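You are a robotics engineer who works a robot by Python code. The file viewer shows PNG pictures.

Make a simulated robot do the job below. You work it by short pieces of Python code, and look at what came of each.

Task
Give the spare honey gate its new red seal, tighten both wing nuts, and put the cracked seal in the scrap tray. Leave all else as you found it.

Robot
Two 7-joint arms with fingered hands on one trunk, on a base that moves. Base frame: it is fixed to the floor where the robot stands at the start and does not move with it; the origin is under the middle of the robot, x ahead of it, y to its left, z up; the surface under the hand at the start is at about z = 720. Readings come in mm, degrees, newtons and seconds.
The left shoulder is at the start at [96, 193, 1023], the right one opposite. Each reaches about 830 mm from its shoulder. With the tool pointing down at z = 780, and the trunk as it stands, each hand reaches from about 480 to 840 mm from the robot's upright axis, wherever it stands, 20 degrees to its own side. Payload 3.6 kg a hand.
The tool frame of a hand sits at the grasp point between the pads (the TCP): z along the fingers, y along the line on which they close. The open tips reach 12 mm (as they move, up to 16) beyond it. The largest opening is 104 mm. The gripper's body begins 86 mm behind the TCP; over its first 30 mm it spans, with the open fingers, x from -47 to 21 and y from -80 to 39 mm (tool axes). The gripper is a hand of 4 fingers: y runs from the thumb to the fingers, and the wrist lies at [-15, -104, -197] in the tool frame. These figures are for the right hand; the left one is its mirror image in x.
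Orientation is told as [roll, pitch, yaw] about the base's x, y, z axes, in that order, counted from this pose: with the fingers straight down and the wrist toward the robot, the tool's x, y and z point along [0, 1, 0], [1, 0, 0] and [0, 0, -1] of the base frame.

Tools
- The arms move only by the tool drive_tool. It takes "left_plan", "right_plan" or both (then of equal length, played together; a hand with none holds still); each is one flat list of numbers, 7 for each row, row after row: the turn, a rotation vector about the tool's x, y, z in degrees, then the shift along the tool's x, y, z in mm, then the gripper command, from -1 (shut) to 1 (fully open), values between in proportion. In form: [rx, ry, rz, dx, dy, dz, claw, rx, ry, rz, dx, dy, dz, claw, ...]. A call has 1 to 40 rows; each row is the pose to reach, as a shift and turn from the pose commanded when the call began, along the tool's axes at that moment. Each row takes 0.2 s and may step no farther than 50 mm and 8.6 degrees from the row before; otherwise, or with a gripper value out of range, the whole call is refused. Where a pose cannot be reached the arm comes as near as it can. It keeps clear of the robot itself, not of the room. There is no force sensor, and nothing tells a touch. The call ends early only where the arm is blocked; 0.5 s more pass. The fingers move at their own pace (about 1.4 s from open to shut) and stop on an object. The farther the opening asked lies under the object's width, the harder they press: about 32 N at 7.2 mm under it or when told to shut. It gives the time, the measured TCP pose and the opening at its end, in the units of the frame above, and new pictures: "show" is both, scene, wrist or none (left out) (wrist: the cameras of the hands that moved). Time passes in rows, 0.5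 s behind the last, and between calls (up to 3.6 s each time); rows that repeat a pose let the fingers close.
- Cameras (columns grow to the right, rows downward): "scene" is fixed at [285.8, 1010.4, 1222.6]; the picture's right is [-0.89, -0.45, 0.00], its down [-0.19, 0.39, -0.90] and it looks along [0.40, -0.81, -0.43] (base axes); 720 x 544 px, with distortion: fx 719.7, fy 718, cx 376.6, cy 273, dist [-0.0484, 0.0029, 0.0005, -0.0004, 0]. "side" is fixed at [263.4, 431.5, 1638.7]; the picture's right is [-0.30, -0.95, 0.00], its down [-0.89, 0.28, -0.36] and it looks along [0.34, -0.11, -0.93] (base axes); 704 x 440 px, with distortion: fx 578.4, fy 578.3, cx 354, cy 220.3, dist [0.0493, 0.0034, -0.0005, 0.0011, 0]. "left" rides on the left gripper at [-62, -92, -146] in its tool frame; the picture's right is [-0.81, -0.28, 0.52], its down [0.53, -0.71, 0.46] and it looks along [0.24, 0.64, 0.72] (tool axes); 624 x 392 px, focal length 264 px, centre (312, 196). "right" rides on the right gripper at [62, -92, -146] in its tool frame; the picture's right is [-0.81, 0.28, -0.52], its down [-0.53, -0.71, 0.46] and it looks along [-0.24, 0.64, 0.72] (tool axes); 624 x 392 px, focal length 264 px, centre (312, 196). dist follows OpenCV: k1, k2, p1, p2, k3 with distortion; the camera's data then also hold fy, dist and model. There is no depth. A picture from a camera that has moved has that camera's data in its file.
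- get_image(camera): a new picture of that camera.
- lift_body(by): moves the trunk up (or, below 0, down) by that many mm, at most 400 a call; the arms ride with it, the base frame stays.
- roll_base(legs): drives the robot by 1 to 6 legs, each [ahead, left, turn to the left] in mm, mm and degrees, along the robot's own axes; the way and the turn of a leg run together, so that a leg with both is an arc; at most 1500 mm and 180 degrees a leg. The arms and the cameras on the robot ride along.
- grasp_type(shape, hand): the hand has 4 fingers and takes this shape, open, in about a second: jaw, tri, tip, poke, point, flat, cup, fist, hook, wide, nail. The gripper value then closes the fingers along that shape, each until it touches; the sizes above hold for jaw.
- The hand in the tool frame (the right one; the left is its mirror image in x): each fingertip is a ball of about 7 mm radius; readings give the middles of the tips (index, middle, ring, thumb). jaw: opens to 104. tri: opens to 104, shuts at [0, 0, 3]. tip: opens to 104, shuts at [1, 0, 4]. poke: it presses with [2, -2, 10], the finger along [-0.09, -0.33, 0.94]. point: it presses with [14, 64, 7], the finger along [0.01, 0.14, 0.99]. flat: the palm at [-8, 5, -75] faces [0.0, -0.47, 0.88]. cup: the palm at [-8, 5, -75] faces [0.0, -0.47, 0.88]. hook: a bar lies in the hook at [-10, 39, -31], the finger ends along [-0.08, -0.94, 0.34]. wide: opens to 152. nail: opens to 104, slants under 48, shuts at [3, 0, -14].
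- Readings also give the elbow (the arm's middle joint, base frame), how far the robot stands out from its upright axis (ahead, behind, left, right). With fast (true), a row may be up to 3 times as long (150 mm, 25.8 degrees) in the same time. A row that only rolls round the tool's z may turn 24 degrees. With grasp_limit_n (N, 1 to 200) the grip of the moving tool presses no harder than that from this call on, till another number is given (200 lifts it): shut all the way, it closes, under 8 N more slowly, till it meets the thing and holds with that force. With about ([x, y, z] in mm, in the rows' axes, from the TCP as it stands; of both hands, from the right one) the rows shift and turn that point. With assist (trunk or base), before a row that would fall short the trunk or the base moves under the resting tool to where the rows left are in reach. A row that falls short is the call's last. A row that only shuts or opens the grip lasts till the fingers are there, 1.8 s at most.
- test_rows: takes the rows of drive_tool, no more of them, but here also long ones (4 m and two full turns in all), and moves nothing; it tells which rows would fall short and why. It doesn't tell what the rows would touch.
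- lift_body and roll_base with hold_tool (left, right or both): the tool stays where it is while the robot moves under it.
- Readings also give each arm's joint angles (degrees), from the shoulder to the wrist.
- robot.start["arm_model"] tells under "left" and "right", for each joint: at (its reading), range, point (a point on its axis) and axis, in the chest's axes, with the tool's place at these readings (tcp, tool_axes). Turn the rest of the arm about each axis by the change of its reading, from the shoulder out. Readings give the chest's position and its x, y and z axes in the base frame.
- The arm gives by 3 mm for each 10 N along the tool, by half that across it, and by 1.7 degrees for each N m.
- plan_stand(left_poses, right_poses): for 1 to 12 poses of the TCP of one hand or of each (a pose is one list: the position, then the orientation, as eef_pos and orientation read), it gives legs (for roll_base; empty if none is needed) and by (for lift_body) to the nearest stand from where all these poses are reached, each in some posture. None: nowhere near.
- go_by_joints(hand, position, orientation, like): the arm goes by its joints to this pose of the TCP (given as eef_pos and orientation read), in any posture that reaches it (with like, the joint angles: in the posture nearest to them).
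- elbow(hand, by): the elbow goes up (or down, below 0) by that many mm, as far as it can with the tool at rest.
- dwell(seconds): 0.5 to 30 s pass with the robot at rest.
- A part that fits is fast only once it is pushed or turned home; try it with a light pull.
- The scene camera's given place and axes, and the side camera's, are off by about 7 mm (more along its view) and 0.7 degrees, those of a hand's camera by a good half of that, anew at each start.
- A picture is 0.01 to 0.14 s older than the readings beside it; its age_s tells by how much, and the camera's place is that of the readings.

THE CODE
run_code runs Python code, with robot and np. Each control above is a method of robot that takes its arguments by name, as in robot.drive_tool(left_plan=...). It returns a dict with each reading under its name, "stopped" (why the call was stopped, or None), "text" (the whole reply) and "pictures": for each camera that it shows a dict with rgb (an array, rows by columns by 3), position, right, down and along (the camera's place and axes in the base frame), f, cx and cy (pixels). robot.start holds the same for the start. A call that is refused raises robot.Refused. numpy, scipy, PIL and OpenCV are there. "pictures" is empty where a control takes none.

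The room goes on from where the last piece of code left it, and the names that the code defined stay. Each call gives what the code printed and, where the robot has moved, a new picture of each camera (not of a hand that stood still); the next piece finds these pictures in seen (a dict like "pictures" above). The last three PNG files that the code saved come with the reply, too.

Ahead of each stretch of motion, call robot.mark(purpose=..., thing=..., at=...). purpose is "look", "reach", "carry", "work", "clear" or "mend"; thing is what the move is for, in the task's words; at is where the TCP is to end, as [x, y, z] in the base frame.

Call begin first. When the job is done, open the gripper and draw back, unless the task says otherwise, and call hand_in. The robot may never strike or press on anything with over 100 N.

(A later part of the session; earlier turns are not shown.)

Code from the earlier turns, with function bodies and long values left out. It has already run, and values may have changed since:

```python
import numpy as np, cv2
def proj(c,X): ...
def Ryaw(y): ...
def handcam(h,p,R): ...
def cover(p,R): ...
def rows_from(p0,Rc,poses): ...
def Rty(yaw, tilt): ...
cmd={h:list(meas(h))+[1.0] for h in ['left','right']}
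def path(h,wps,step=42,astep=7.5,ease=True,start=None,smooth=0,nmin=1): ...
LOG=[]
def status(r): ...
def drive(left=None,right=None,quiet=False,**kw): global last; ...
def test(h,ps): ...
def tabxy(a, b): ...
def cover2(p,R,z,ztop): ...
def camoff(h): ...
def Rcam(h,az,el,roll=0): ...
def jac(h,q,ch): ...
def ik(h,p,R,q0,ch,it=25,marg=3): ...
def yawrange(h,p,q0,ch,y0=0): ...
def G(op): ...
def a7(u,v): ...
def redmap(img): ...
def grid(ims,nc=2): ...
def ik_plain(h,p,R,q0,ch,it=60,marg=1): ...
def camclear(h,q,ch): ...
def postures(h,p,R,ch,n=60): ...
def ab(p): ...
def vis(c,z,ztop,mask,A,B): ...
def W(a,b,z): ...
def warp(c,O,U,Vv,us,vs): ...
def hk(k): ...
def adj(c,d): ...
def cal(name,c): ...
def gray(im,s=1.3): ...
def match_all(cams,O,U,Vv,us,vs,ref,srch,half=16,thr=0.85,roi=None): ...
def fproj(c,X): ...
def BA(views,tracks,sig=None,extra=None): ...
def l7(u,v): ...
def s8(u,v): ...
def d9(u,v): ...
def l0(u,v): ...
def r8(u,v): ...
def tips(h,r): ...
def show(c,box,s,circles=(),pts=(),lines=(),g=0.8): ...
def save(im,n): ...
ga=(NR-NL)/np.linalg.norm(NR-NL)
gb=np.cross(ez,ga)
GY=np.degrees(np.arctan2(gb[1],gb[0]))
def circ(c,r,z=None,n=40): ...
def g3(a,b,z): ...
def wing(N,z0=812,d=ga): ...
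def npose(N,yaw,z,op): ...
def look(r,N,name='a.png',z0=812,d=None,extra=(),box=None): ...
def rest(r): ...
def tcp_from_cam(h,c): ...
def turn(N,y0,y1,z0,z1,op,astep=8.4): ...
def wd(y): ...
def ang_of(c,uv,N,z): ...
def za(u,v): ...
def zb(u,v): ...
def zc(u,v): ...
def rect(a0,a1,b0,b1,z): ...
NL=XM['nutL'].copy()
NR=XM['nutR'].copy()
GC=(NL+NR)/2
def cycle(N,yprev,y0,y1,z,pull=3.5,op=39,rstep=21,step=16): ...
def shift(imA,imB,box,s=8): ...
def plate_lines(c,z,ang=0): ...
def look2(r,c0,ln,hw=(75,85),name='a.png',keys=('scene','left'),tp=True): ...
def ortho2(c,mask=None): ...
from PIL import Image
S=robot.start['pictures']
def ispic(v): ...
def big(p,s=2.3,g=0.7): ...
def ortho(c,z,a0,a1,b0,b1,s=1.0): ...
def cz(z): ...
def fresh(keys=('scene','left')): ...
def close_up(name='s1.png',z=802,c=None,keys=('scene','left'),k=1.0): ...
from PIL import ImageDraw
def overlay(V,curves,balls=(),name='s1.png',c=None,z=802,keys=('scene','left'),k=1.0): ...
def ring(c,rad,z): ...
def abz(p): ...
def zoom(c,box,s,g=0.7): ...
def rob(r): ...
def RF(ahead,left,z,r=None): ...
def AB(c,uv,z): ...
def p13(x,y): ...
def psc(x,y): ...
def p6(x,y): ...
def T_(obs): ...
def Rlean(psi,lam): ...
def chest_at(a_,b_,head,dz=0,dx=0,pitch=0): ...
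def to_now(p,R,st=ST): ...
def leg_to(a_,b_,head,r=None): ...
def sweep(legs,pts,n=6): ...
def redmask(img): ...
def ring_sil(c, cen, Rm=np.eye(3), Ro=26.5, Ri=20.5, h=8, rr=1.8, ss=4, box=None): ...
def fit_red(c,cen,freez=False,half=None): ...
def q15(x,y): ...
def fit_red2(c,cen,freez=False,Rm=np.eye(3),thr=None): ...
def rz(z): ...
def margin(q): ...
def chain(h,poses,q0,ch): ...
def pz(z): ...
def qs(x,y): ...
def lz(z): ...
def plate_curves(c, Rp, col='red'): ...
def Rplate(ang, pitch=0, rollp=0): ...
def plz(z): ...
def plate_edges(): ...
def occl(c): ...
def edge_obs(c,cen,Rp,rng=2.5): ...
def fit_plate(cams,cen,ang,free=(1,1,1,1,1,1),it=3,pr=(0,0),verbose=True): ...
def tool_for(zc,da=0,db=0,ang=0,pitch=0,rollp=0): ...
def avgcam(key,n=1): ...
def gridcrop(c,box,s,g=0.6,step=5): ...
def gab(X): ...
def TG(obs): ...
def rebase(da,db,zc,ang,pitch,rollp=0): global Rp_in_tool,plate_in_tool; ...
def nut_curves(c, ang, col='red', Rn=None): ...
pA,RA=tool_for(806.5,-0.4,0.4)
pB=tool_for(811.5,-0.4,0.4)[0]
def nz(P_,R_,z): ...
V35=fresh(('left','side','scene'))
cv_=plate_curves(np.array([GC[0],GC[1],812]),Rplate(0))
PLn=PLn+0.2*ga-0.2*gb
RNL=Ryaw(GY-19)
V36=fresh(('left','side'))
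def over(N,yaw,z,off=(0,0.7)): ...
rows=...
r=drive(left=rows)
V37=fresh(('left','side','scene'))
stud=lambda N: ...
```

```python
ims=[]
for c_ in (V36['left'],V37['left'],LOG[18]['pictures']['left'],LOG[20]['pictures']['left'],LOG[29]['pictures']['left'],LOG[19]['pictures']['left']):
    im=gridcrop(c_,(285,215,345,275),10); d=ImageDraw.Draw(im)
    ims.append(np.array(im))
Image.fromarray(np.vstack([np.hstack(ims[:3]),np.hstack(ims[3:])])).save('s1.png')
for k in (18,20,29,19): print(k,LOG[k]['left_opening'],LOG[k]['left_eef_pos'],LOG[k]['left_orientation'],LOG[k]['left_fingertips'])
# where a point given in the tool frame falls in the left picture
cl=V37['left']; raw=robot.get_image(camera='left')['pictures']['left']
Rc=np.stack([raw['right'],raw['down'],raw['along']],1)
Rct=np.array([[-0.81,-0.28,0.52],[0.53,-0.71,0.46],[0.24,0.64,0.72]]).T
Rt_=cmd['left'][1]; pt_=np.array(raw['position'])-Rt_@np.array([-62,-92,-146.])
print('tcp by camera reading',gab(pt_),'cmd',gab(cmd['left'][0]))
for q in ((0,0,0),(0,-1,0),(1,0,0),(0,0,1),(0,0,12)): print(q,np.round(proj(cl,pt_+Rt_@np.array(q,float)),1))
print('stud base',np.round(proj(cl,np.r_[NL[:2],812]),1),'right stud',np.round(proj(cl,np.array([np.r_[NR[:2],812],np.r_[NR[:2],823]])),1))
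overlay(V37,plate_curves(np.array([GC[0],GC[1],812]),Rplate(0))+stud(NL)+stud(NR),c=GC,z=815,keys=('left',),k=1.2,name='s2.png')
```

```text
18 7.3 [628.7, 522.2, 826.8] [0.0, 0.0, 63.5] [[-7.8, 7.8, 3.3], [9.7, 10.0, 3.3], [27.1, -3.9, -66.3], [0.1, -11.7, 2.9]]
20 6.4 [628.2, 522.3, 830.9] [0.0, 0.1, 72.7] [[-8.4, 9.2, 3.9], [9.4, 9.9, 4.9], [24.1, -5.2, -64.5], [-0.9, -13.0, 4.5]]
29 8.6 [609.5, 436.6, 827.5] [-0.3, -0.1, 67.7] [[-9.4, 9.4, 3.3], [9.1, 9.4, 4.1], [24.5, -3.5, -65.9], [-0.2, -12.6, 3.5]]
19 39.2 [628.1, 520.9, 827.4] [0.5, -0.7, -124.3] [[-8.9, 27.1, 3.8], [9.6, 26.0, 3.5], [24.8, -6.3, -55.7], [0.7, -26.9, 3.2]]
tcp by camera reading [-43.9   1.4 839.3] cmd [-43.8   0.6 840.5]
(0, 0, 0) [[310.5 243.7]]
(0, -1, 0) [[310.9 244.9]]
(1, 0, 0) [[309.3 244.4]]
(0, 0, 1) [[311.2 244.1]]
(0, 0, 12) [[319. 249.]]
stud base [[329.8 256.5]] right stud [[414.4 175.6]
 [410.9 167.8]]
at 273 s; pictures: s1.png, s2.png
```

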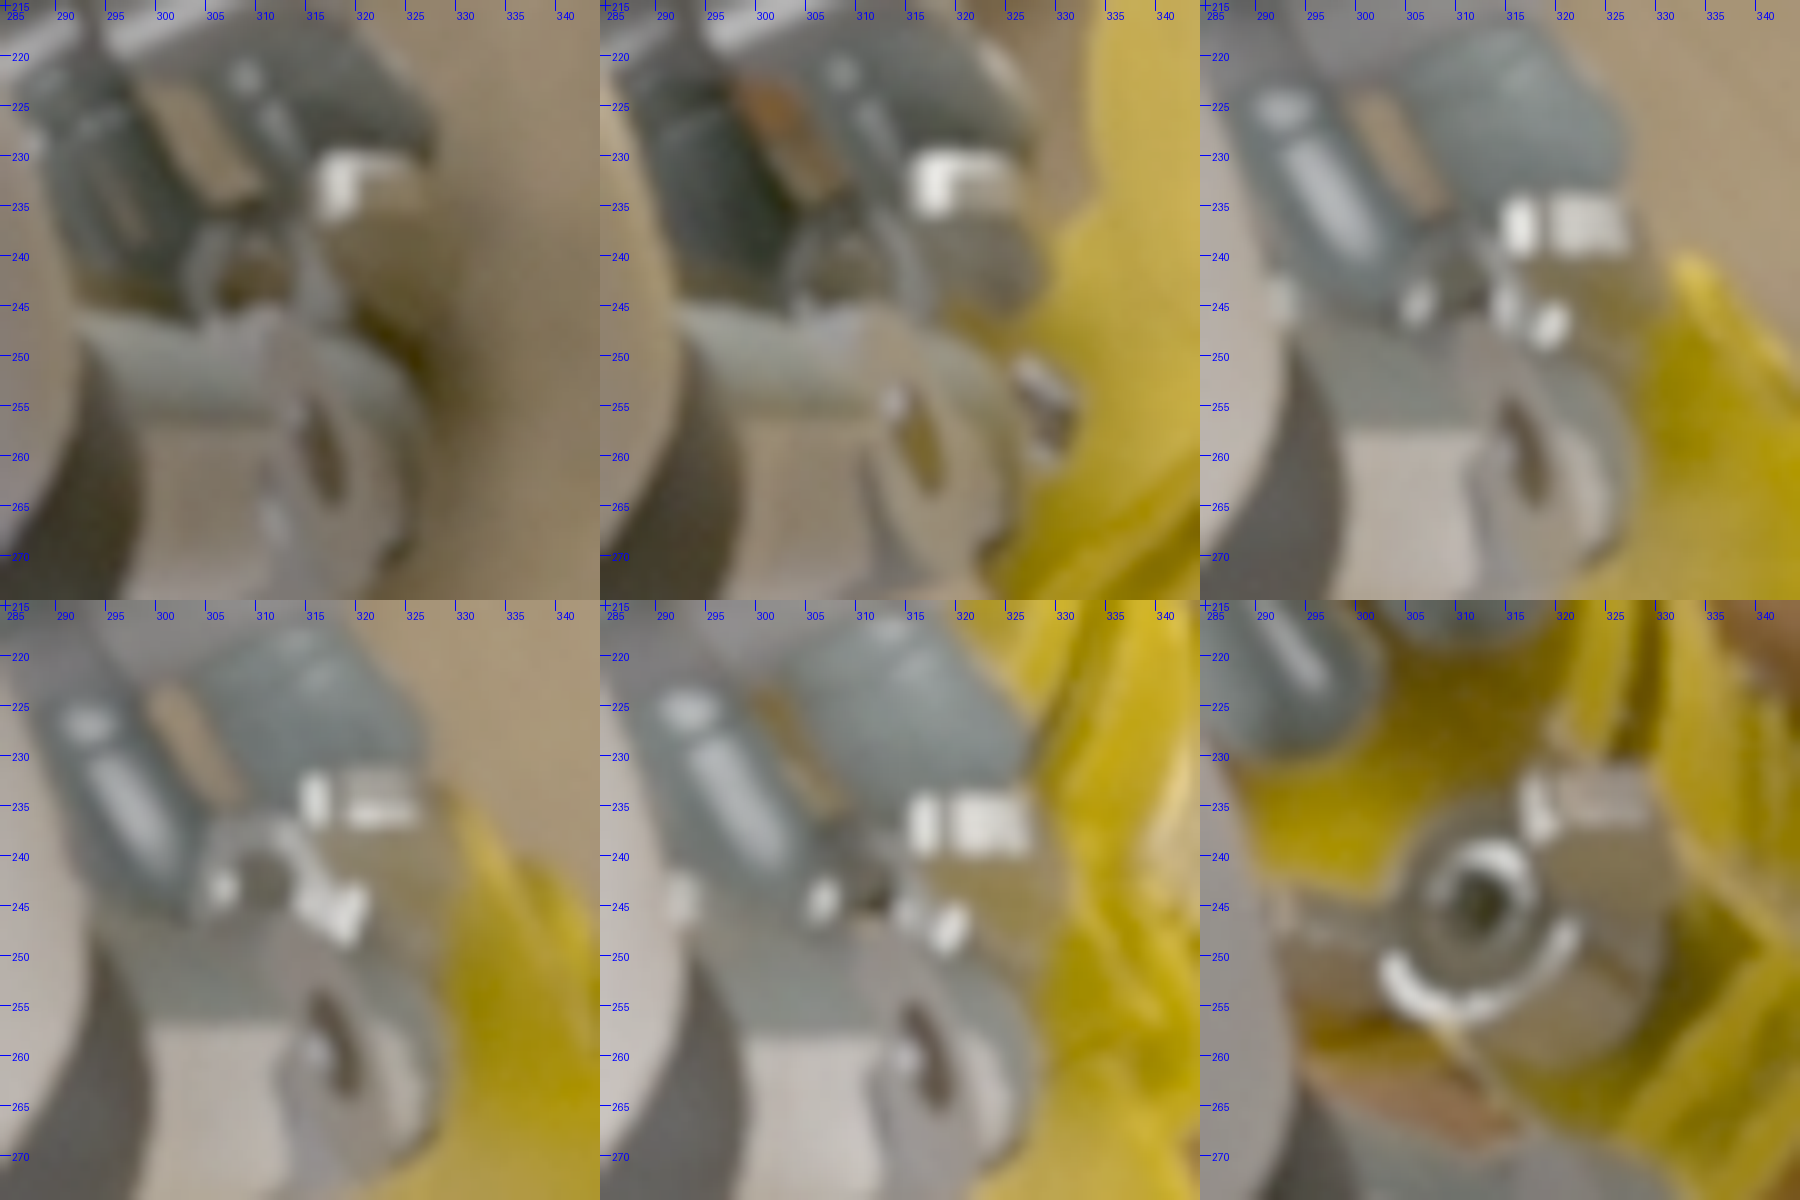

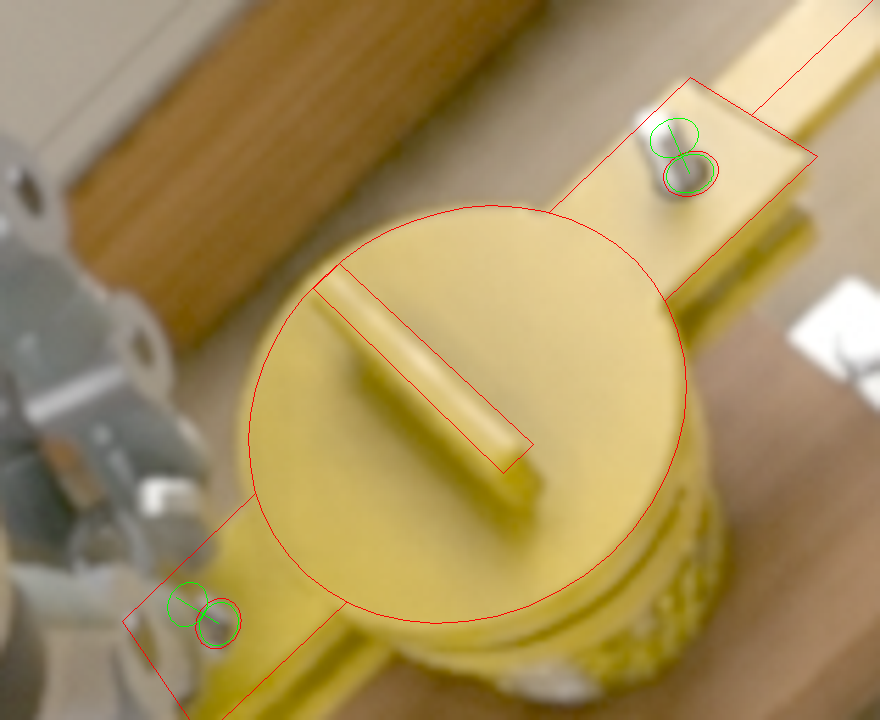

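```python
OFF=(0,-0.7)
rows=[over(NL,-15,z_,OFF)+(-1,) for z_ in (839.5,837.5,835.5,833,830.5,828.5,827.3)]
r=drive(left=rows)
print(r['left_fingertips'], gab(r['left_eef_pos']))
V38=fresh(('left','side'))
def nutview(cs_,name='s1.png'):
    ims=[np.array(gridcrop(c_,(285,215,345,275),10)) for c_ in cs_]
    Image.fromarray(np.hstack(ims)).save(name)
nutview([V37['left'],V38['left']])
raw=robot.get_image(camera='left')['pictures']['left']; print(gab(np.array(raw['position'])-cmd['left'][1]@np.array([-62,-92,-146.])))
```

```text
left [627.3 523.1 827.1] [  0.   -0.1 -27.5] open 7.1 err [ 0.4  1.1 -0.2] [-0.  -0.1 -0.1] q [114.9, 55.0, -104.1, 108.2, 50.2, -47.0, 54.2]
right [377.2  31.4 948.9] [-0.2 -0.1 -5.7] open 82.9 err [-0.4 -1.  -1.1] [-0.2 -0.1 -0. ] q [116.7, 101.9, -84.5, 134.6, 72.6, -58.6, 32.8]
t 274.2 stopped None chest [106.1, 438.2, 1146.5] base [49.5, 450.7, -10.7]
[[-8.4, 9.5, 3.8], [8.3, 10.6, 2.9], [25.1, -5.1, -66.5], [-0.4, -11.9, 2.5]] [-45.3  -0.6 827.1]
[-43.8  -0.8 827.7]
at 274 s; pictures: scene, left, side, s1.png
```

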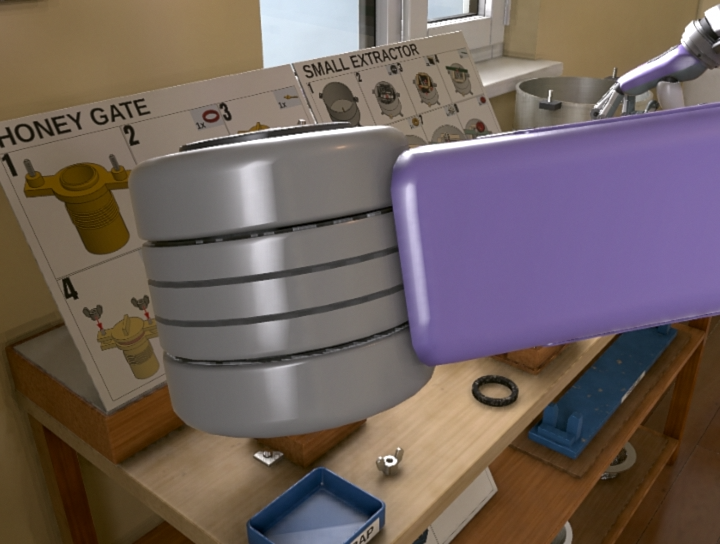

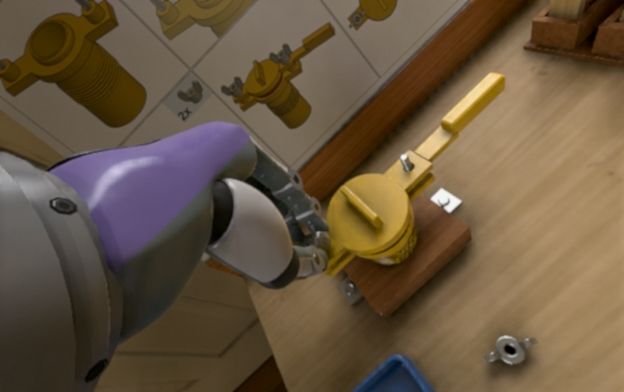

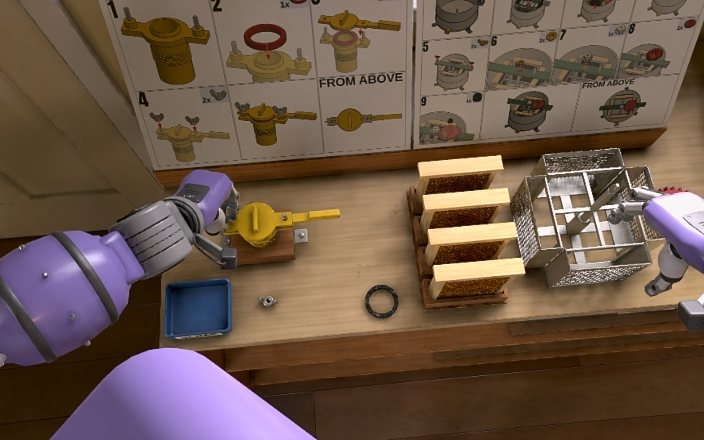

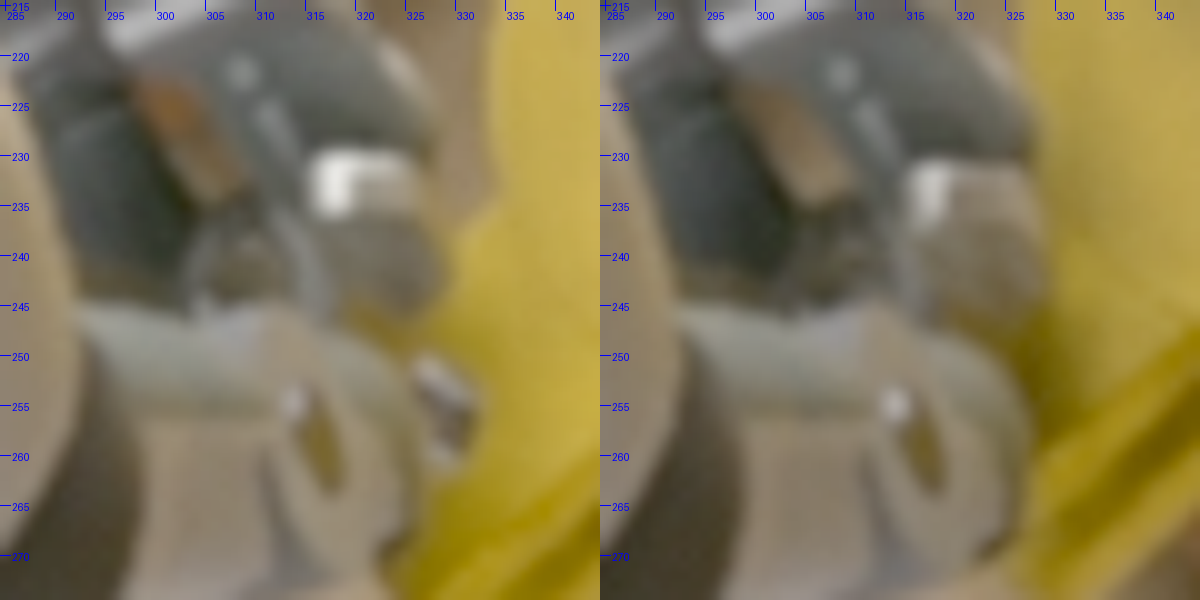

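```python
def nrow(N,yaw,z,g): return (np.r_[N[:2],z],Ryaw(GY+yaw),g)
def rollrows(N,y0,y1,z,g,st):
    n=int(np.ceil(abs(y1-y0)/st)); 
    w=np.ones(n); 
    if n>=5: 
        n+=1; w=np.ones(n); w[0]=w[-1]=0.5
    ys=y0+(y1-y0)*np.cumsum(w)/w.sum()
    return [nrow(N,y,z,g) for y in ys]
def regrip(N,y0,y1,z0,z1,op=39):
    g=G(op)
    rows=[nrow(N,y0,z0,g)]+rollrows(N,y0,y1-4,z0,g,22.5)+[nrow(N,y1,z1,G(op-10)),nrow(N,y1,z1,-1)]
    return rows
robot.mark(purpose='work',thing='left wing nut',at=np.r_[NL[:2],824].round(1).tolist())
rows=[nrow(NL,-15,825.8,-1)]+rollrows(NL,-15,-112,825.8,-1,18)
r=drive(left=rows,grasp_limit_n=14)
print(r['left_fingertips'], gab(r['left_eef_pos']))
r=drive(left=[nrow(NL,-112,827.2,-1),nrow(NL,-112,827.2,G(39))])
print(r['left_fingertips'], gab(r['left_eef_pos']))
V39=fresh(('left','side','scene'))
overlay(V39,nut_curves(np.r_[NL[:2],815.3],-105)+stud(NL),c=NL,z=822,keys=('side','left'),k=0.55,name='s1.png')
overlay(V39,nut_curves(np.r_[NL[:2],815.3],-105)+stud(NL),c=NL,z=820,keys=('scene',),k=0.55,name='s2.png')
```

```text
left [627.9 523.5 826.5] [   0.3   -0.3 -124.1] open 7.0 err [0.3 1.8 0.7] [-0.4 -0.1  0.3] q [109.3, 36.3, -93.1, 58.6, 125.4, -79.9, -98.2]
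right [377.4  31.4 949.1] [-0.2 -0.1 -5.7] open 82.9 err [-0.2 -1.  -0.9] [-0.2 -0.1 -0. ] q [116.4, 101.8, -85.0, 134.5, 72.1, -58.2, 33.1]
t 276.2 stopped None chest [106.2, 439.0, 1149.8] base [49.5, 450.7, -10.7]
[[-8.2, 7.9, 3.5], [8.8, 8.9, 2.7], [25.1, -5.1, -66.5], [-1.3, -12.0, 2.8]] [-45.8  -0.1 826.5]
left [627.  523.  824.6] [   0.2   -0.2 -124.3] open 38.6 err [-0.6  1.3 -2.6] [-0.3 -0.1  0.1] q [109.2, 36.0, -93.0, 58.3, 125.2, -80.1, -98.4]
right [377.4  31.3 948.8] [-0.2 -0.1 -5.7] open 82.9 err [-0.2 -1.1 -1.2] [-0.2 -0.1 -0. ] q [116.3, 101.8, -85.0, 134.5, 72.1, -58.2, 33.0]
t 277.9 stopped None chest [106.3, 439.0, 1149.9] base [49.5, 450.6, -10.7]
[[-7.6, 27.3, 3.7], [9.0, 26.4, 4.1], [25.0, -7.2, -56.2], [0.0, -28.0, 2.7]] [-45.1  -0.9 824.6]
at 278 s; pictures: scene, left, side, s1.png, s2.png
```

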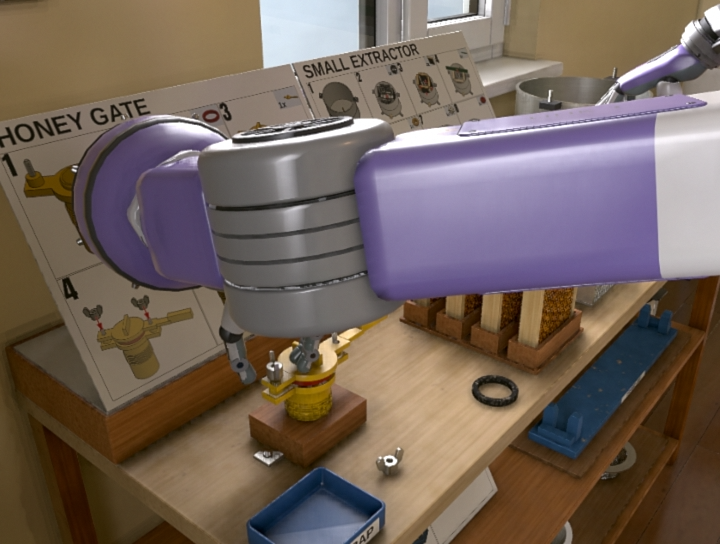

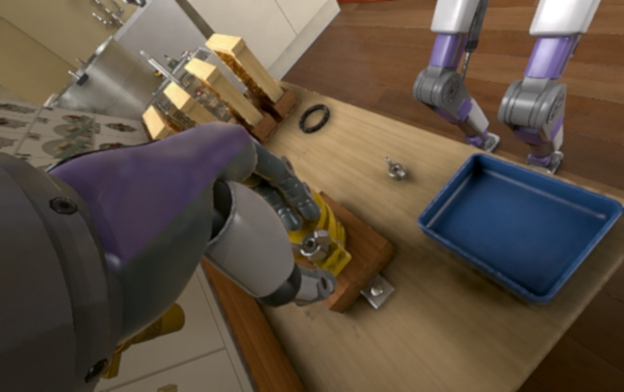

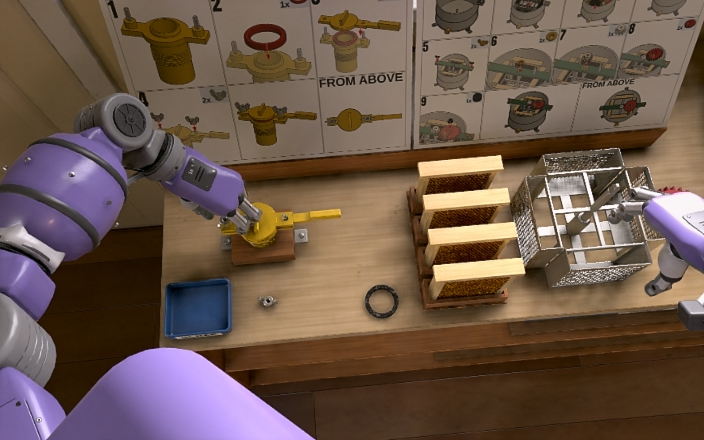

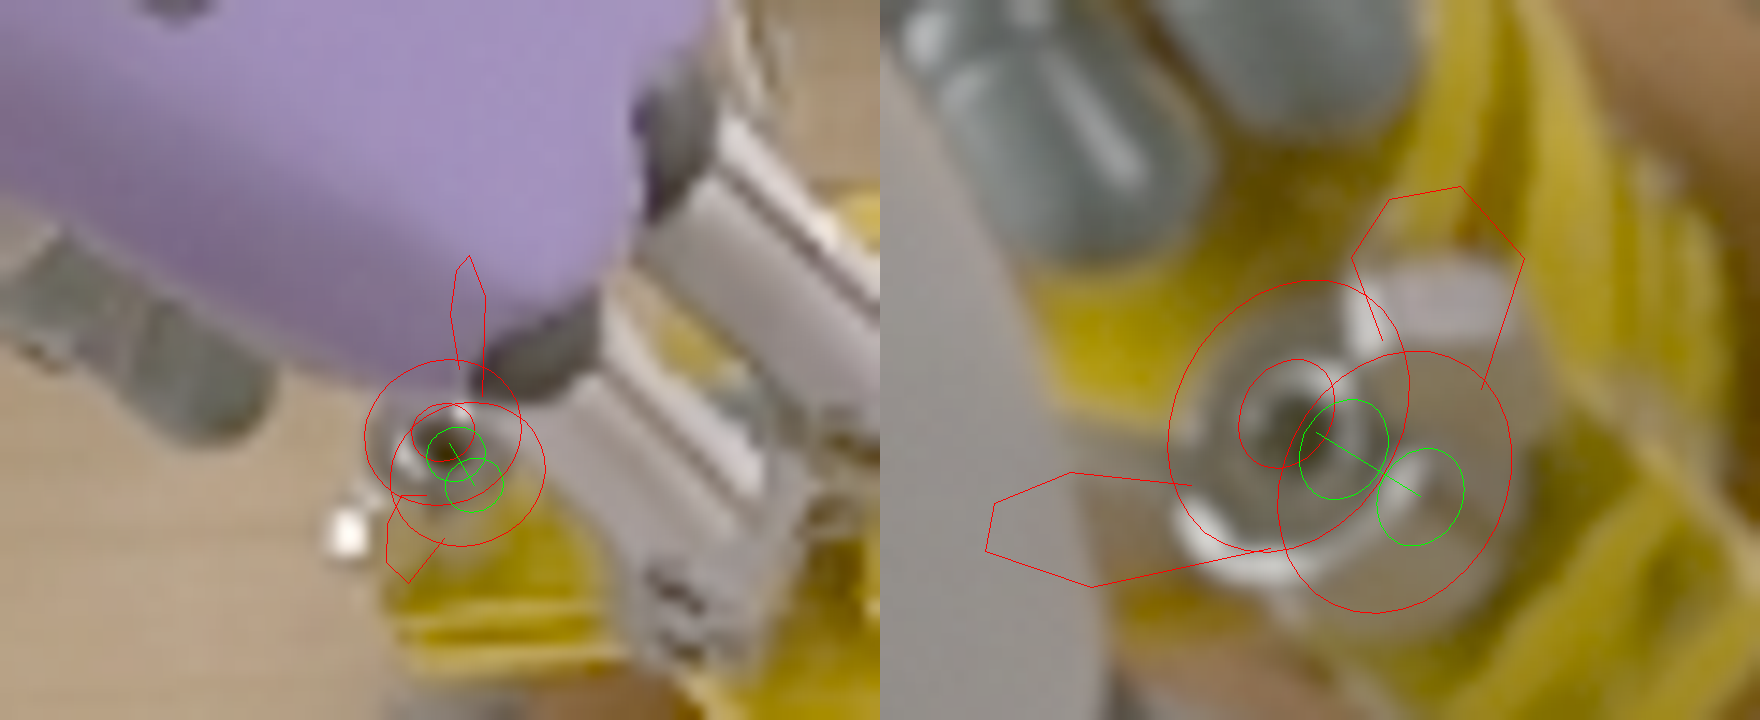

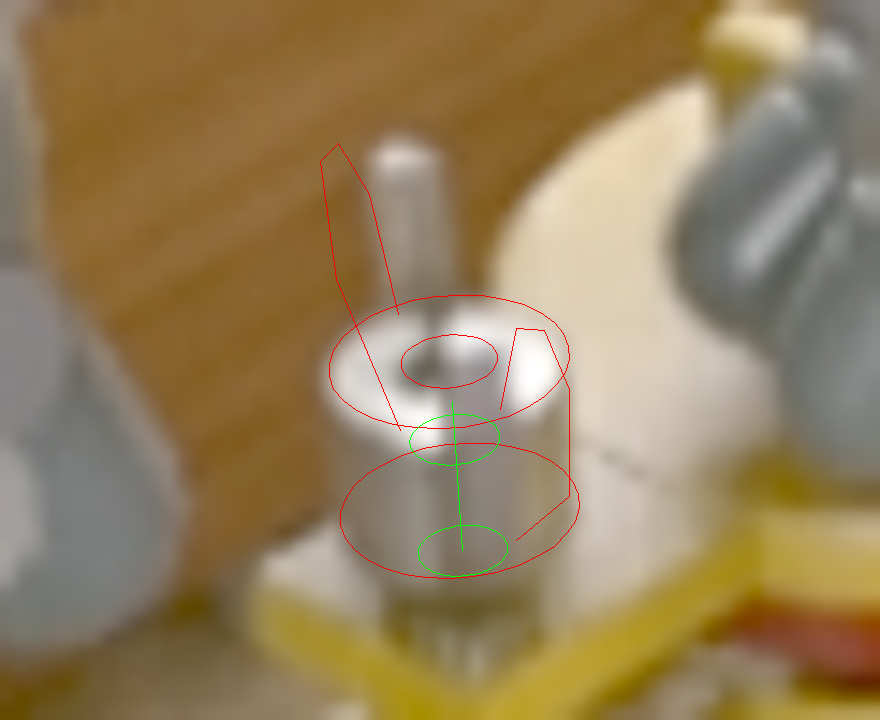

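```python
def regrip(N,y0,y1,z0,z1,op=39):
    g=G(op); rr=rollrows(N,y0,y1,z0,g,23.5)
    rr[-1]=(rr[-1][0],rr[-1][1],G(op-8))
    out=rr+([nrow(N,y1,z1,G(op-16))] if abs(z1-z0)>0.01 else [])+[nrow(N,y1,z1,-1)]
    return out
rows=regrip(NL,-112,67,827.2,826.3)+[nrow(NL,67,825.3,-1)]+rollrows(NL,67,-113,825.3,-1,20)+[nrow(NL,-113,827.5,-1),nrow(NL,-113,829.7,-1)]
print(len(rows))
r=drive(left=rows)
print(r['left_fingertips'], gab(r['left_eef_pos']))
V40=fresh(('left','scene'))
def tcp_cam():
    raw=robot.get_image(camera='left')['pictures']['left']; return gab(np.array(raw['position'])-cmd['left'][1]@np.array([-62,-92,-146.]))
print(tcp_cam())
def scrop(c_,N,z=820): 
    u=np.array(proj(c_,np.r_[N[:2],z])).ravel(); return np.array(gridcrop(c_,(int(u[0])-28,int(u[1])-30,int(u[0])+28,int(u[1])+30),11))
Image.fromarray(np.hstack([scrop(c_,NL) for c_ in (cal('scene',S['scene']),V39['scene'],V40['scene'])])).save('s1.png')
```

```text
24
left [627.8 522.7 825.5] [   0.1   -0.4 -125.4] open 5.3 err [ 0.2  1.  -4.2] [-0.4  0.2  0. ] q [106.8, 35.3, -88.6, 57.0, 122.0, -82.7, -98.7]
right [377.3  32.5 949.9] [-0.2  0.  -5.7] open 82.9 err [-0.3  0.1 -0.1] [-0.2  0.  -0. ] q [116.1, 101.7, -85.3, 134.5, 71.7, -57.9, 33.2]
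t 284.9 stopped None chest [107.1, 440.0, 1150.6] base [49.5, 450.7, -10.7]
[[-8.3, 9.2, 3.3], [9.0, 8.9, 4.5], [25.1, -4.6, -64.2], [-1.1, -12.0, 3.4]] [-45.   -0.1 825.5]
[-46.8  -0.7 823.7]
at 285 s; pictures: scene, left, side, s1.png
```

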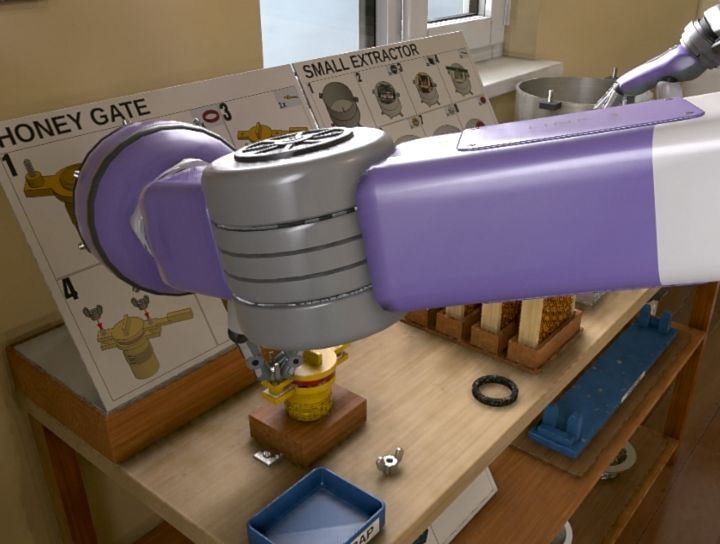

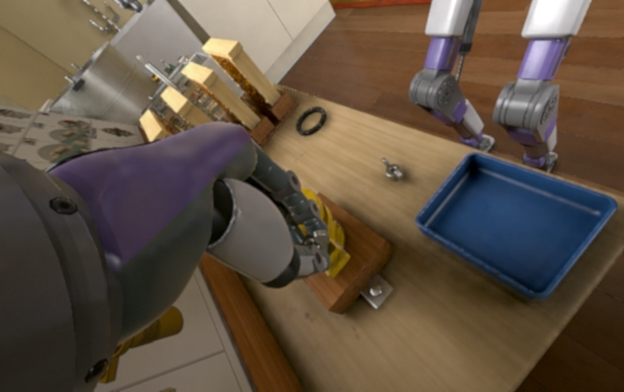

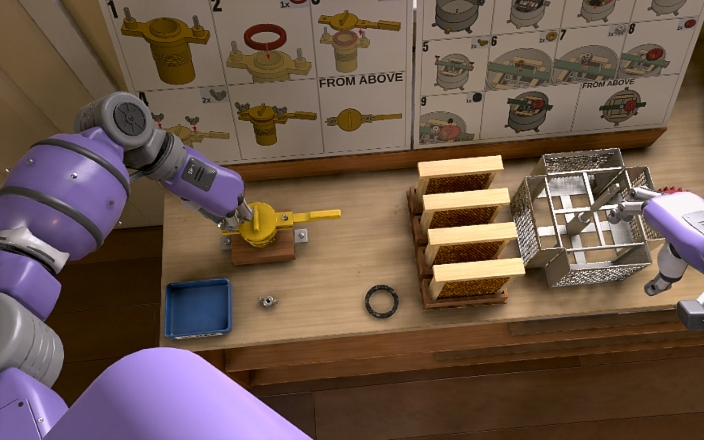

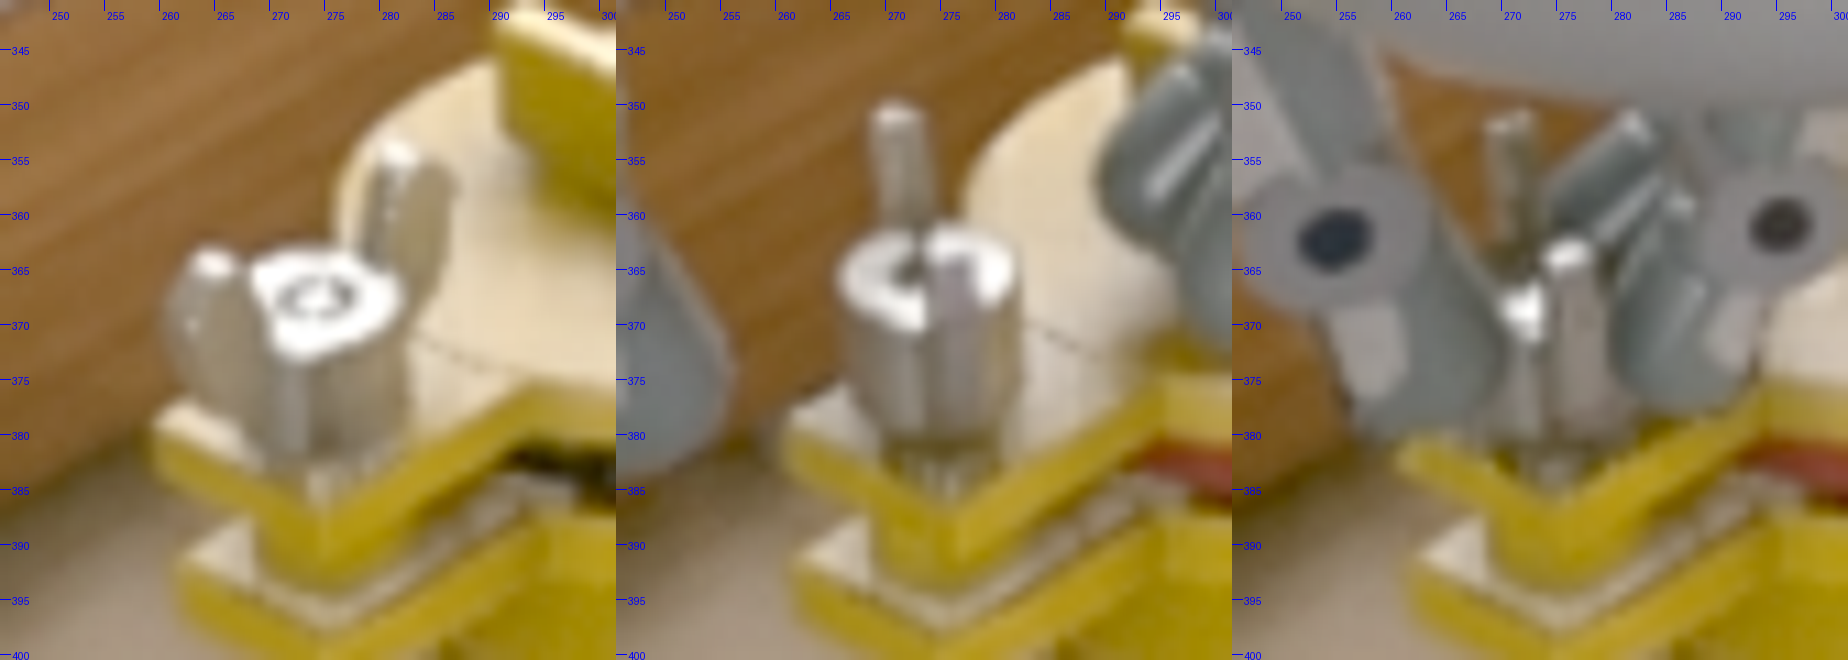

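```python
def stroke(N,yprev,y0,y1,z,st=22.5,pre=None,**kw):
    rows=(pre or [])+[nrow(N,yprev,z,G(39))]+regrip(N,yprev,y0,z,z)+rollrows(N,y0,y1,z,-1,st)
    r=drive(left=rows,quiet=True,show='scene',**kw)
    print('z',z,'open',r['left_opening'],'yaw',round(r['left_orientation'][2]-GY,1),gab(r['left_eef_pos']),r['left_fingertips'],r['time_s'],r['stopped'])
    return r
SC=[]
r=stroke(NL,-113,67,-113,826.6,pre=[nrow(NL,-113,826.6,-1)]); SC.append(fresh(('scene',))['scene'])
r=stroke(NL,-113,67,-113,826.6); SC.append(fresh(('scene',))['scene'])
r=stroke(NL,-113,67,-113,825.6,pre=[nrow(NL,-113,825.6,-1)]); SC.append(fresh(('scene',))['scene'])
Image.fromarray(np.hstack([scrop(c_,NL) for c_ in SC])).save('s1.png')
```

```text
z 826.6 open 5.4 yaw -113.1 [-44.8   0.1 825.5] [[-10.5, 8.6, 3.7], [9.0, 8.9, 4.5], [25.1, -5.6, -65.3], [0.7, -11.9, 3.7]] 292.8 None
z 826.6 open 8.1 yaw -112.9 [-45.5   0.3 825.1] [[-8.4, 9.8, 4.3], [9.9, 9.0, 4.7], [24.7, -4.3, -65.3], [-0.3, -12.1, 1.7]] 300.4 None
z 825.6 open 6.6 yaw -112.9 [-44.2  -1.1 823. ] [[-10.1, 8.9, 3.4], [9.9, 10.9, 3.9], [25.2, -5.0, -64.3], [-0.9, -12.0, 2.4]] 308.1 None
at 308 s; pictures: scene, side, s1.png
```

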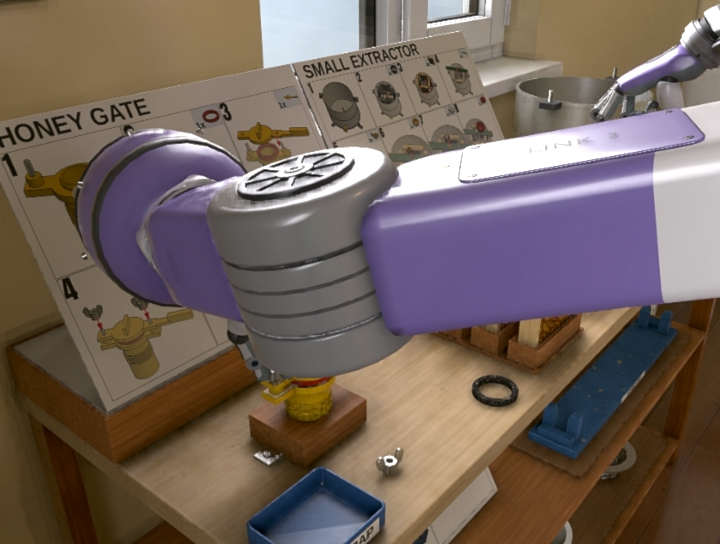

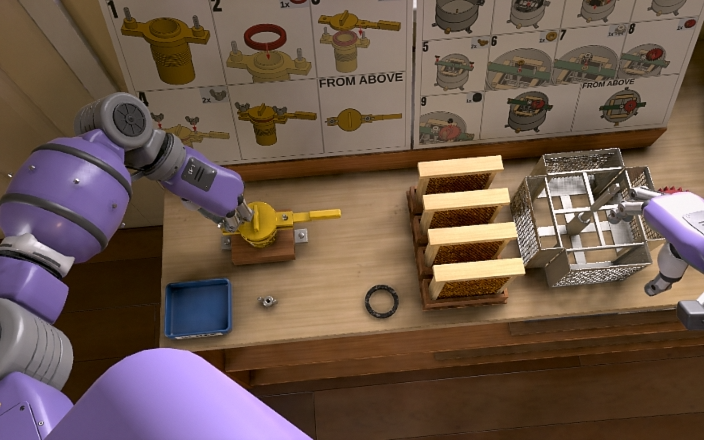

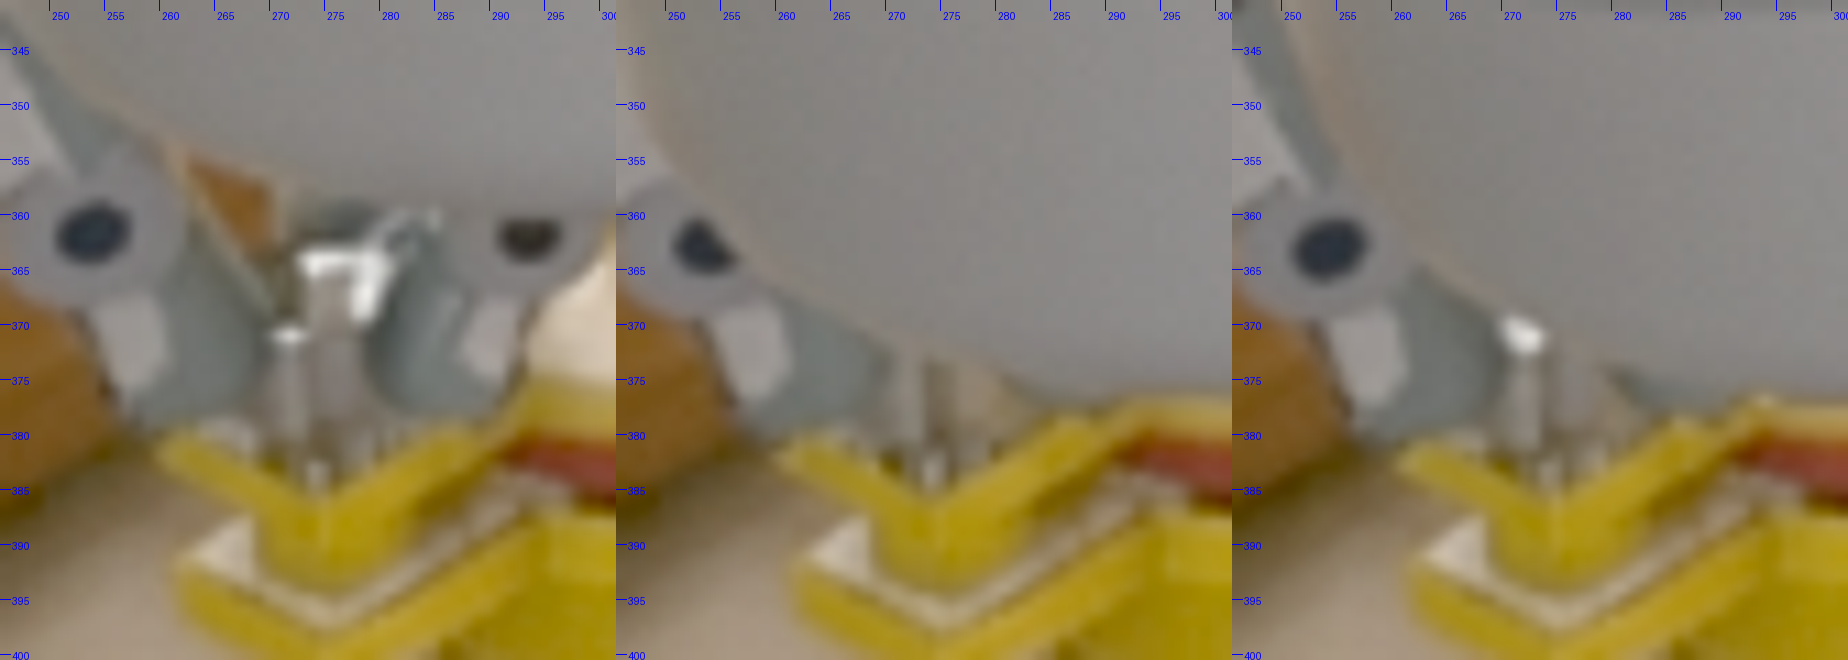

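```python
print(r['left_joint angles'], r['left_elbow'])
r=stroke(NL,-113,67,-113,825.2,pre=[nrow(NL,-113,825.2,-1)])
print(r['left_joint angles'], r['left_elbow'])
V41=fresh(('left','scene','side'))
nutview([V40['left'],V41['left']],'s2.png')
Image.fromarray(np.hstack([scrop(V41['scene'],NL)])).save('s1.png')
```

```text
[103.3, 34.9, -81.1, 56.6, 116.5, -85.4, -97.5] [444.5, 727.4, 1064.8]
z 825.2 open 6.7 yaw -112.7 [-44.7  -1.3 822.8] [[-10.1, 8.9, 3.4], [10.0, 8.8, 2.9], [23.8, -3.6, -64.7], [-0.9, -12.0, 2.4]] 315.4 None
[104.7, 35.7, -83.4, 57.8, 118.3, -84.1, -97.3] [445.4, 731.5, 1068.0]
at 315 s; pictures: scene, side, s2.png, s1.png
```

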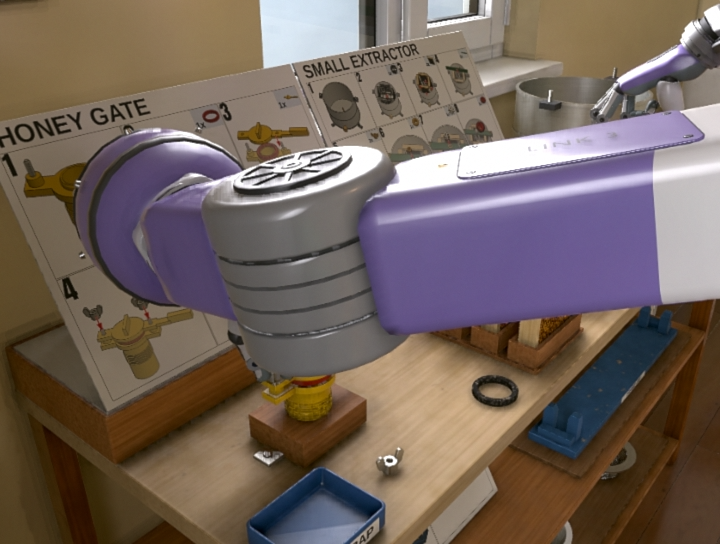

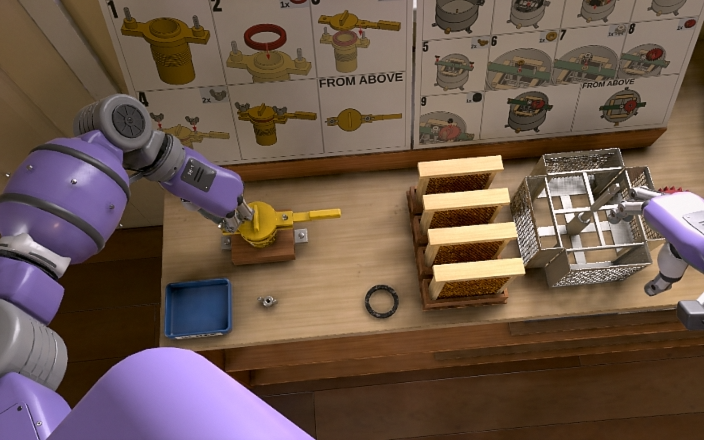

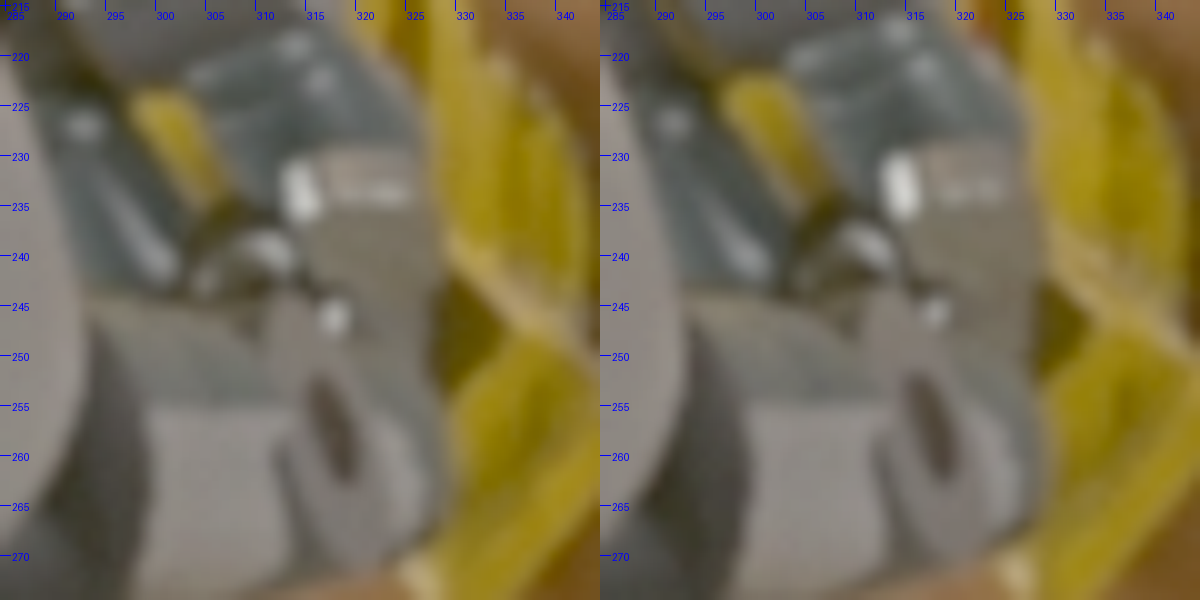

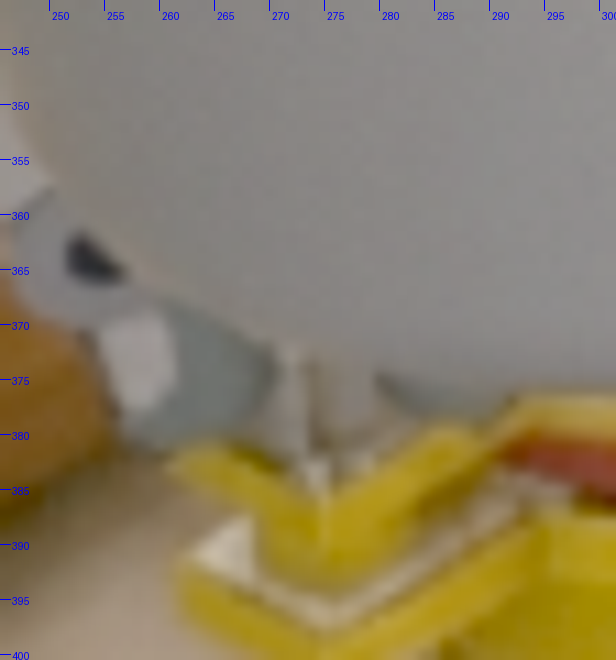

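```python
z=824.6
rows=[nrow(NL,-113,825.2,G(39))]+regrip(NL,-113,67,825.2,z)+[nrow(NL,y,z,-1) for y in (60,45,30,16,4,-6,-12)]
r=drive(left=rows,grasp_limit_n=18)
print(r['left_fingertips'],gab(r['left_eef_pos']))
V42=fresh(('left','scene','side'))
nutview([V38['left'],V41['left'],V42['left']],'s2.png')
overlay(V42,nut_curves(np.r_[NL[:2],812],0),c=NL,z=820,keys=('side','left'),k=0.55,name='s1.png')
```

```text
left [625.2 523.6 823.4] [  0.2  -0.2 -24.1] open 13.8 err [-2.4  1.9 -1.2] [ 0.1 -0.3  0.3] q [102.7, 55.3, -89.7, 108.7, 46.4, -54.2, 53.2]
right [377.1  31.6 950.2] [-0.2 -0.1 -5.7] open 82.9 err [-0.5 -0.8  0.2] [-0.2 -0.1 -0. ] q [116.5, 101.8, -84.8, 134.5, 72.3, -58.3, 33.0]
t 322.1 stopped None chest [106.1, 439.4, 1148.5] base [49.5, 450.6, -10.7]
[[-9.6, 10.1, 3.2], [8.9, 9.4, 1.6], [24.7, -4.2, -65.5], [-2.3, -10.8, 0.1]] [-45.3  -2.8 823.4]
at 322 s; pictures: scene, left, side, s2.png, s1.png
```

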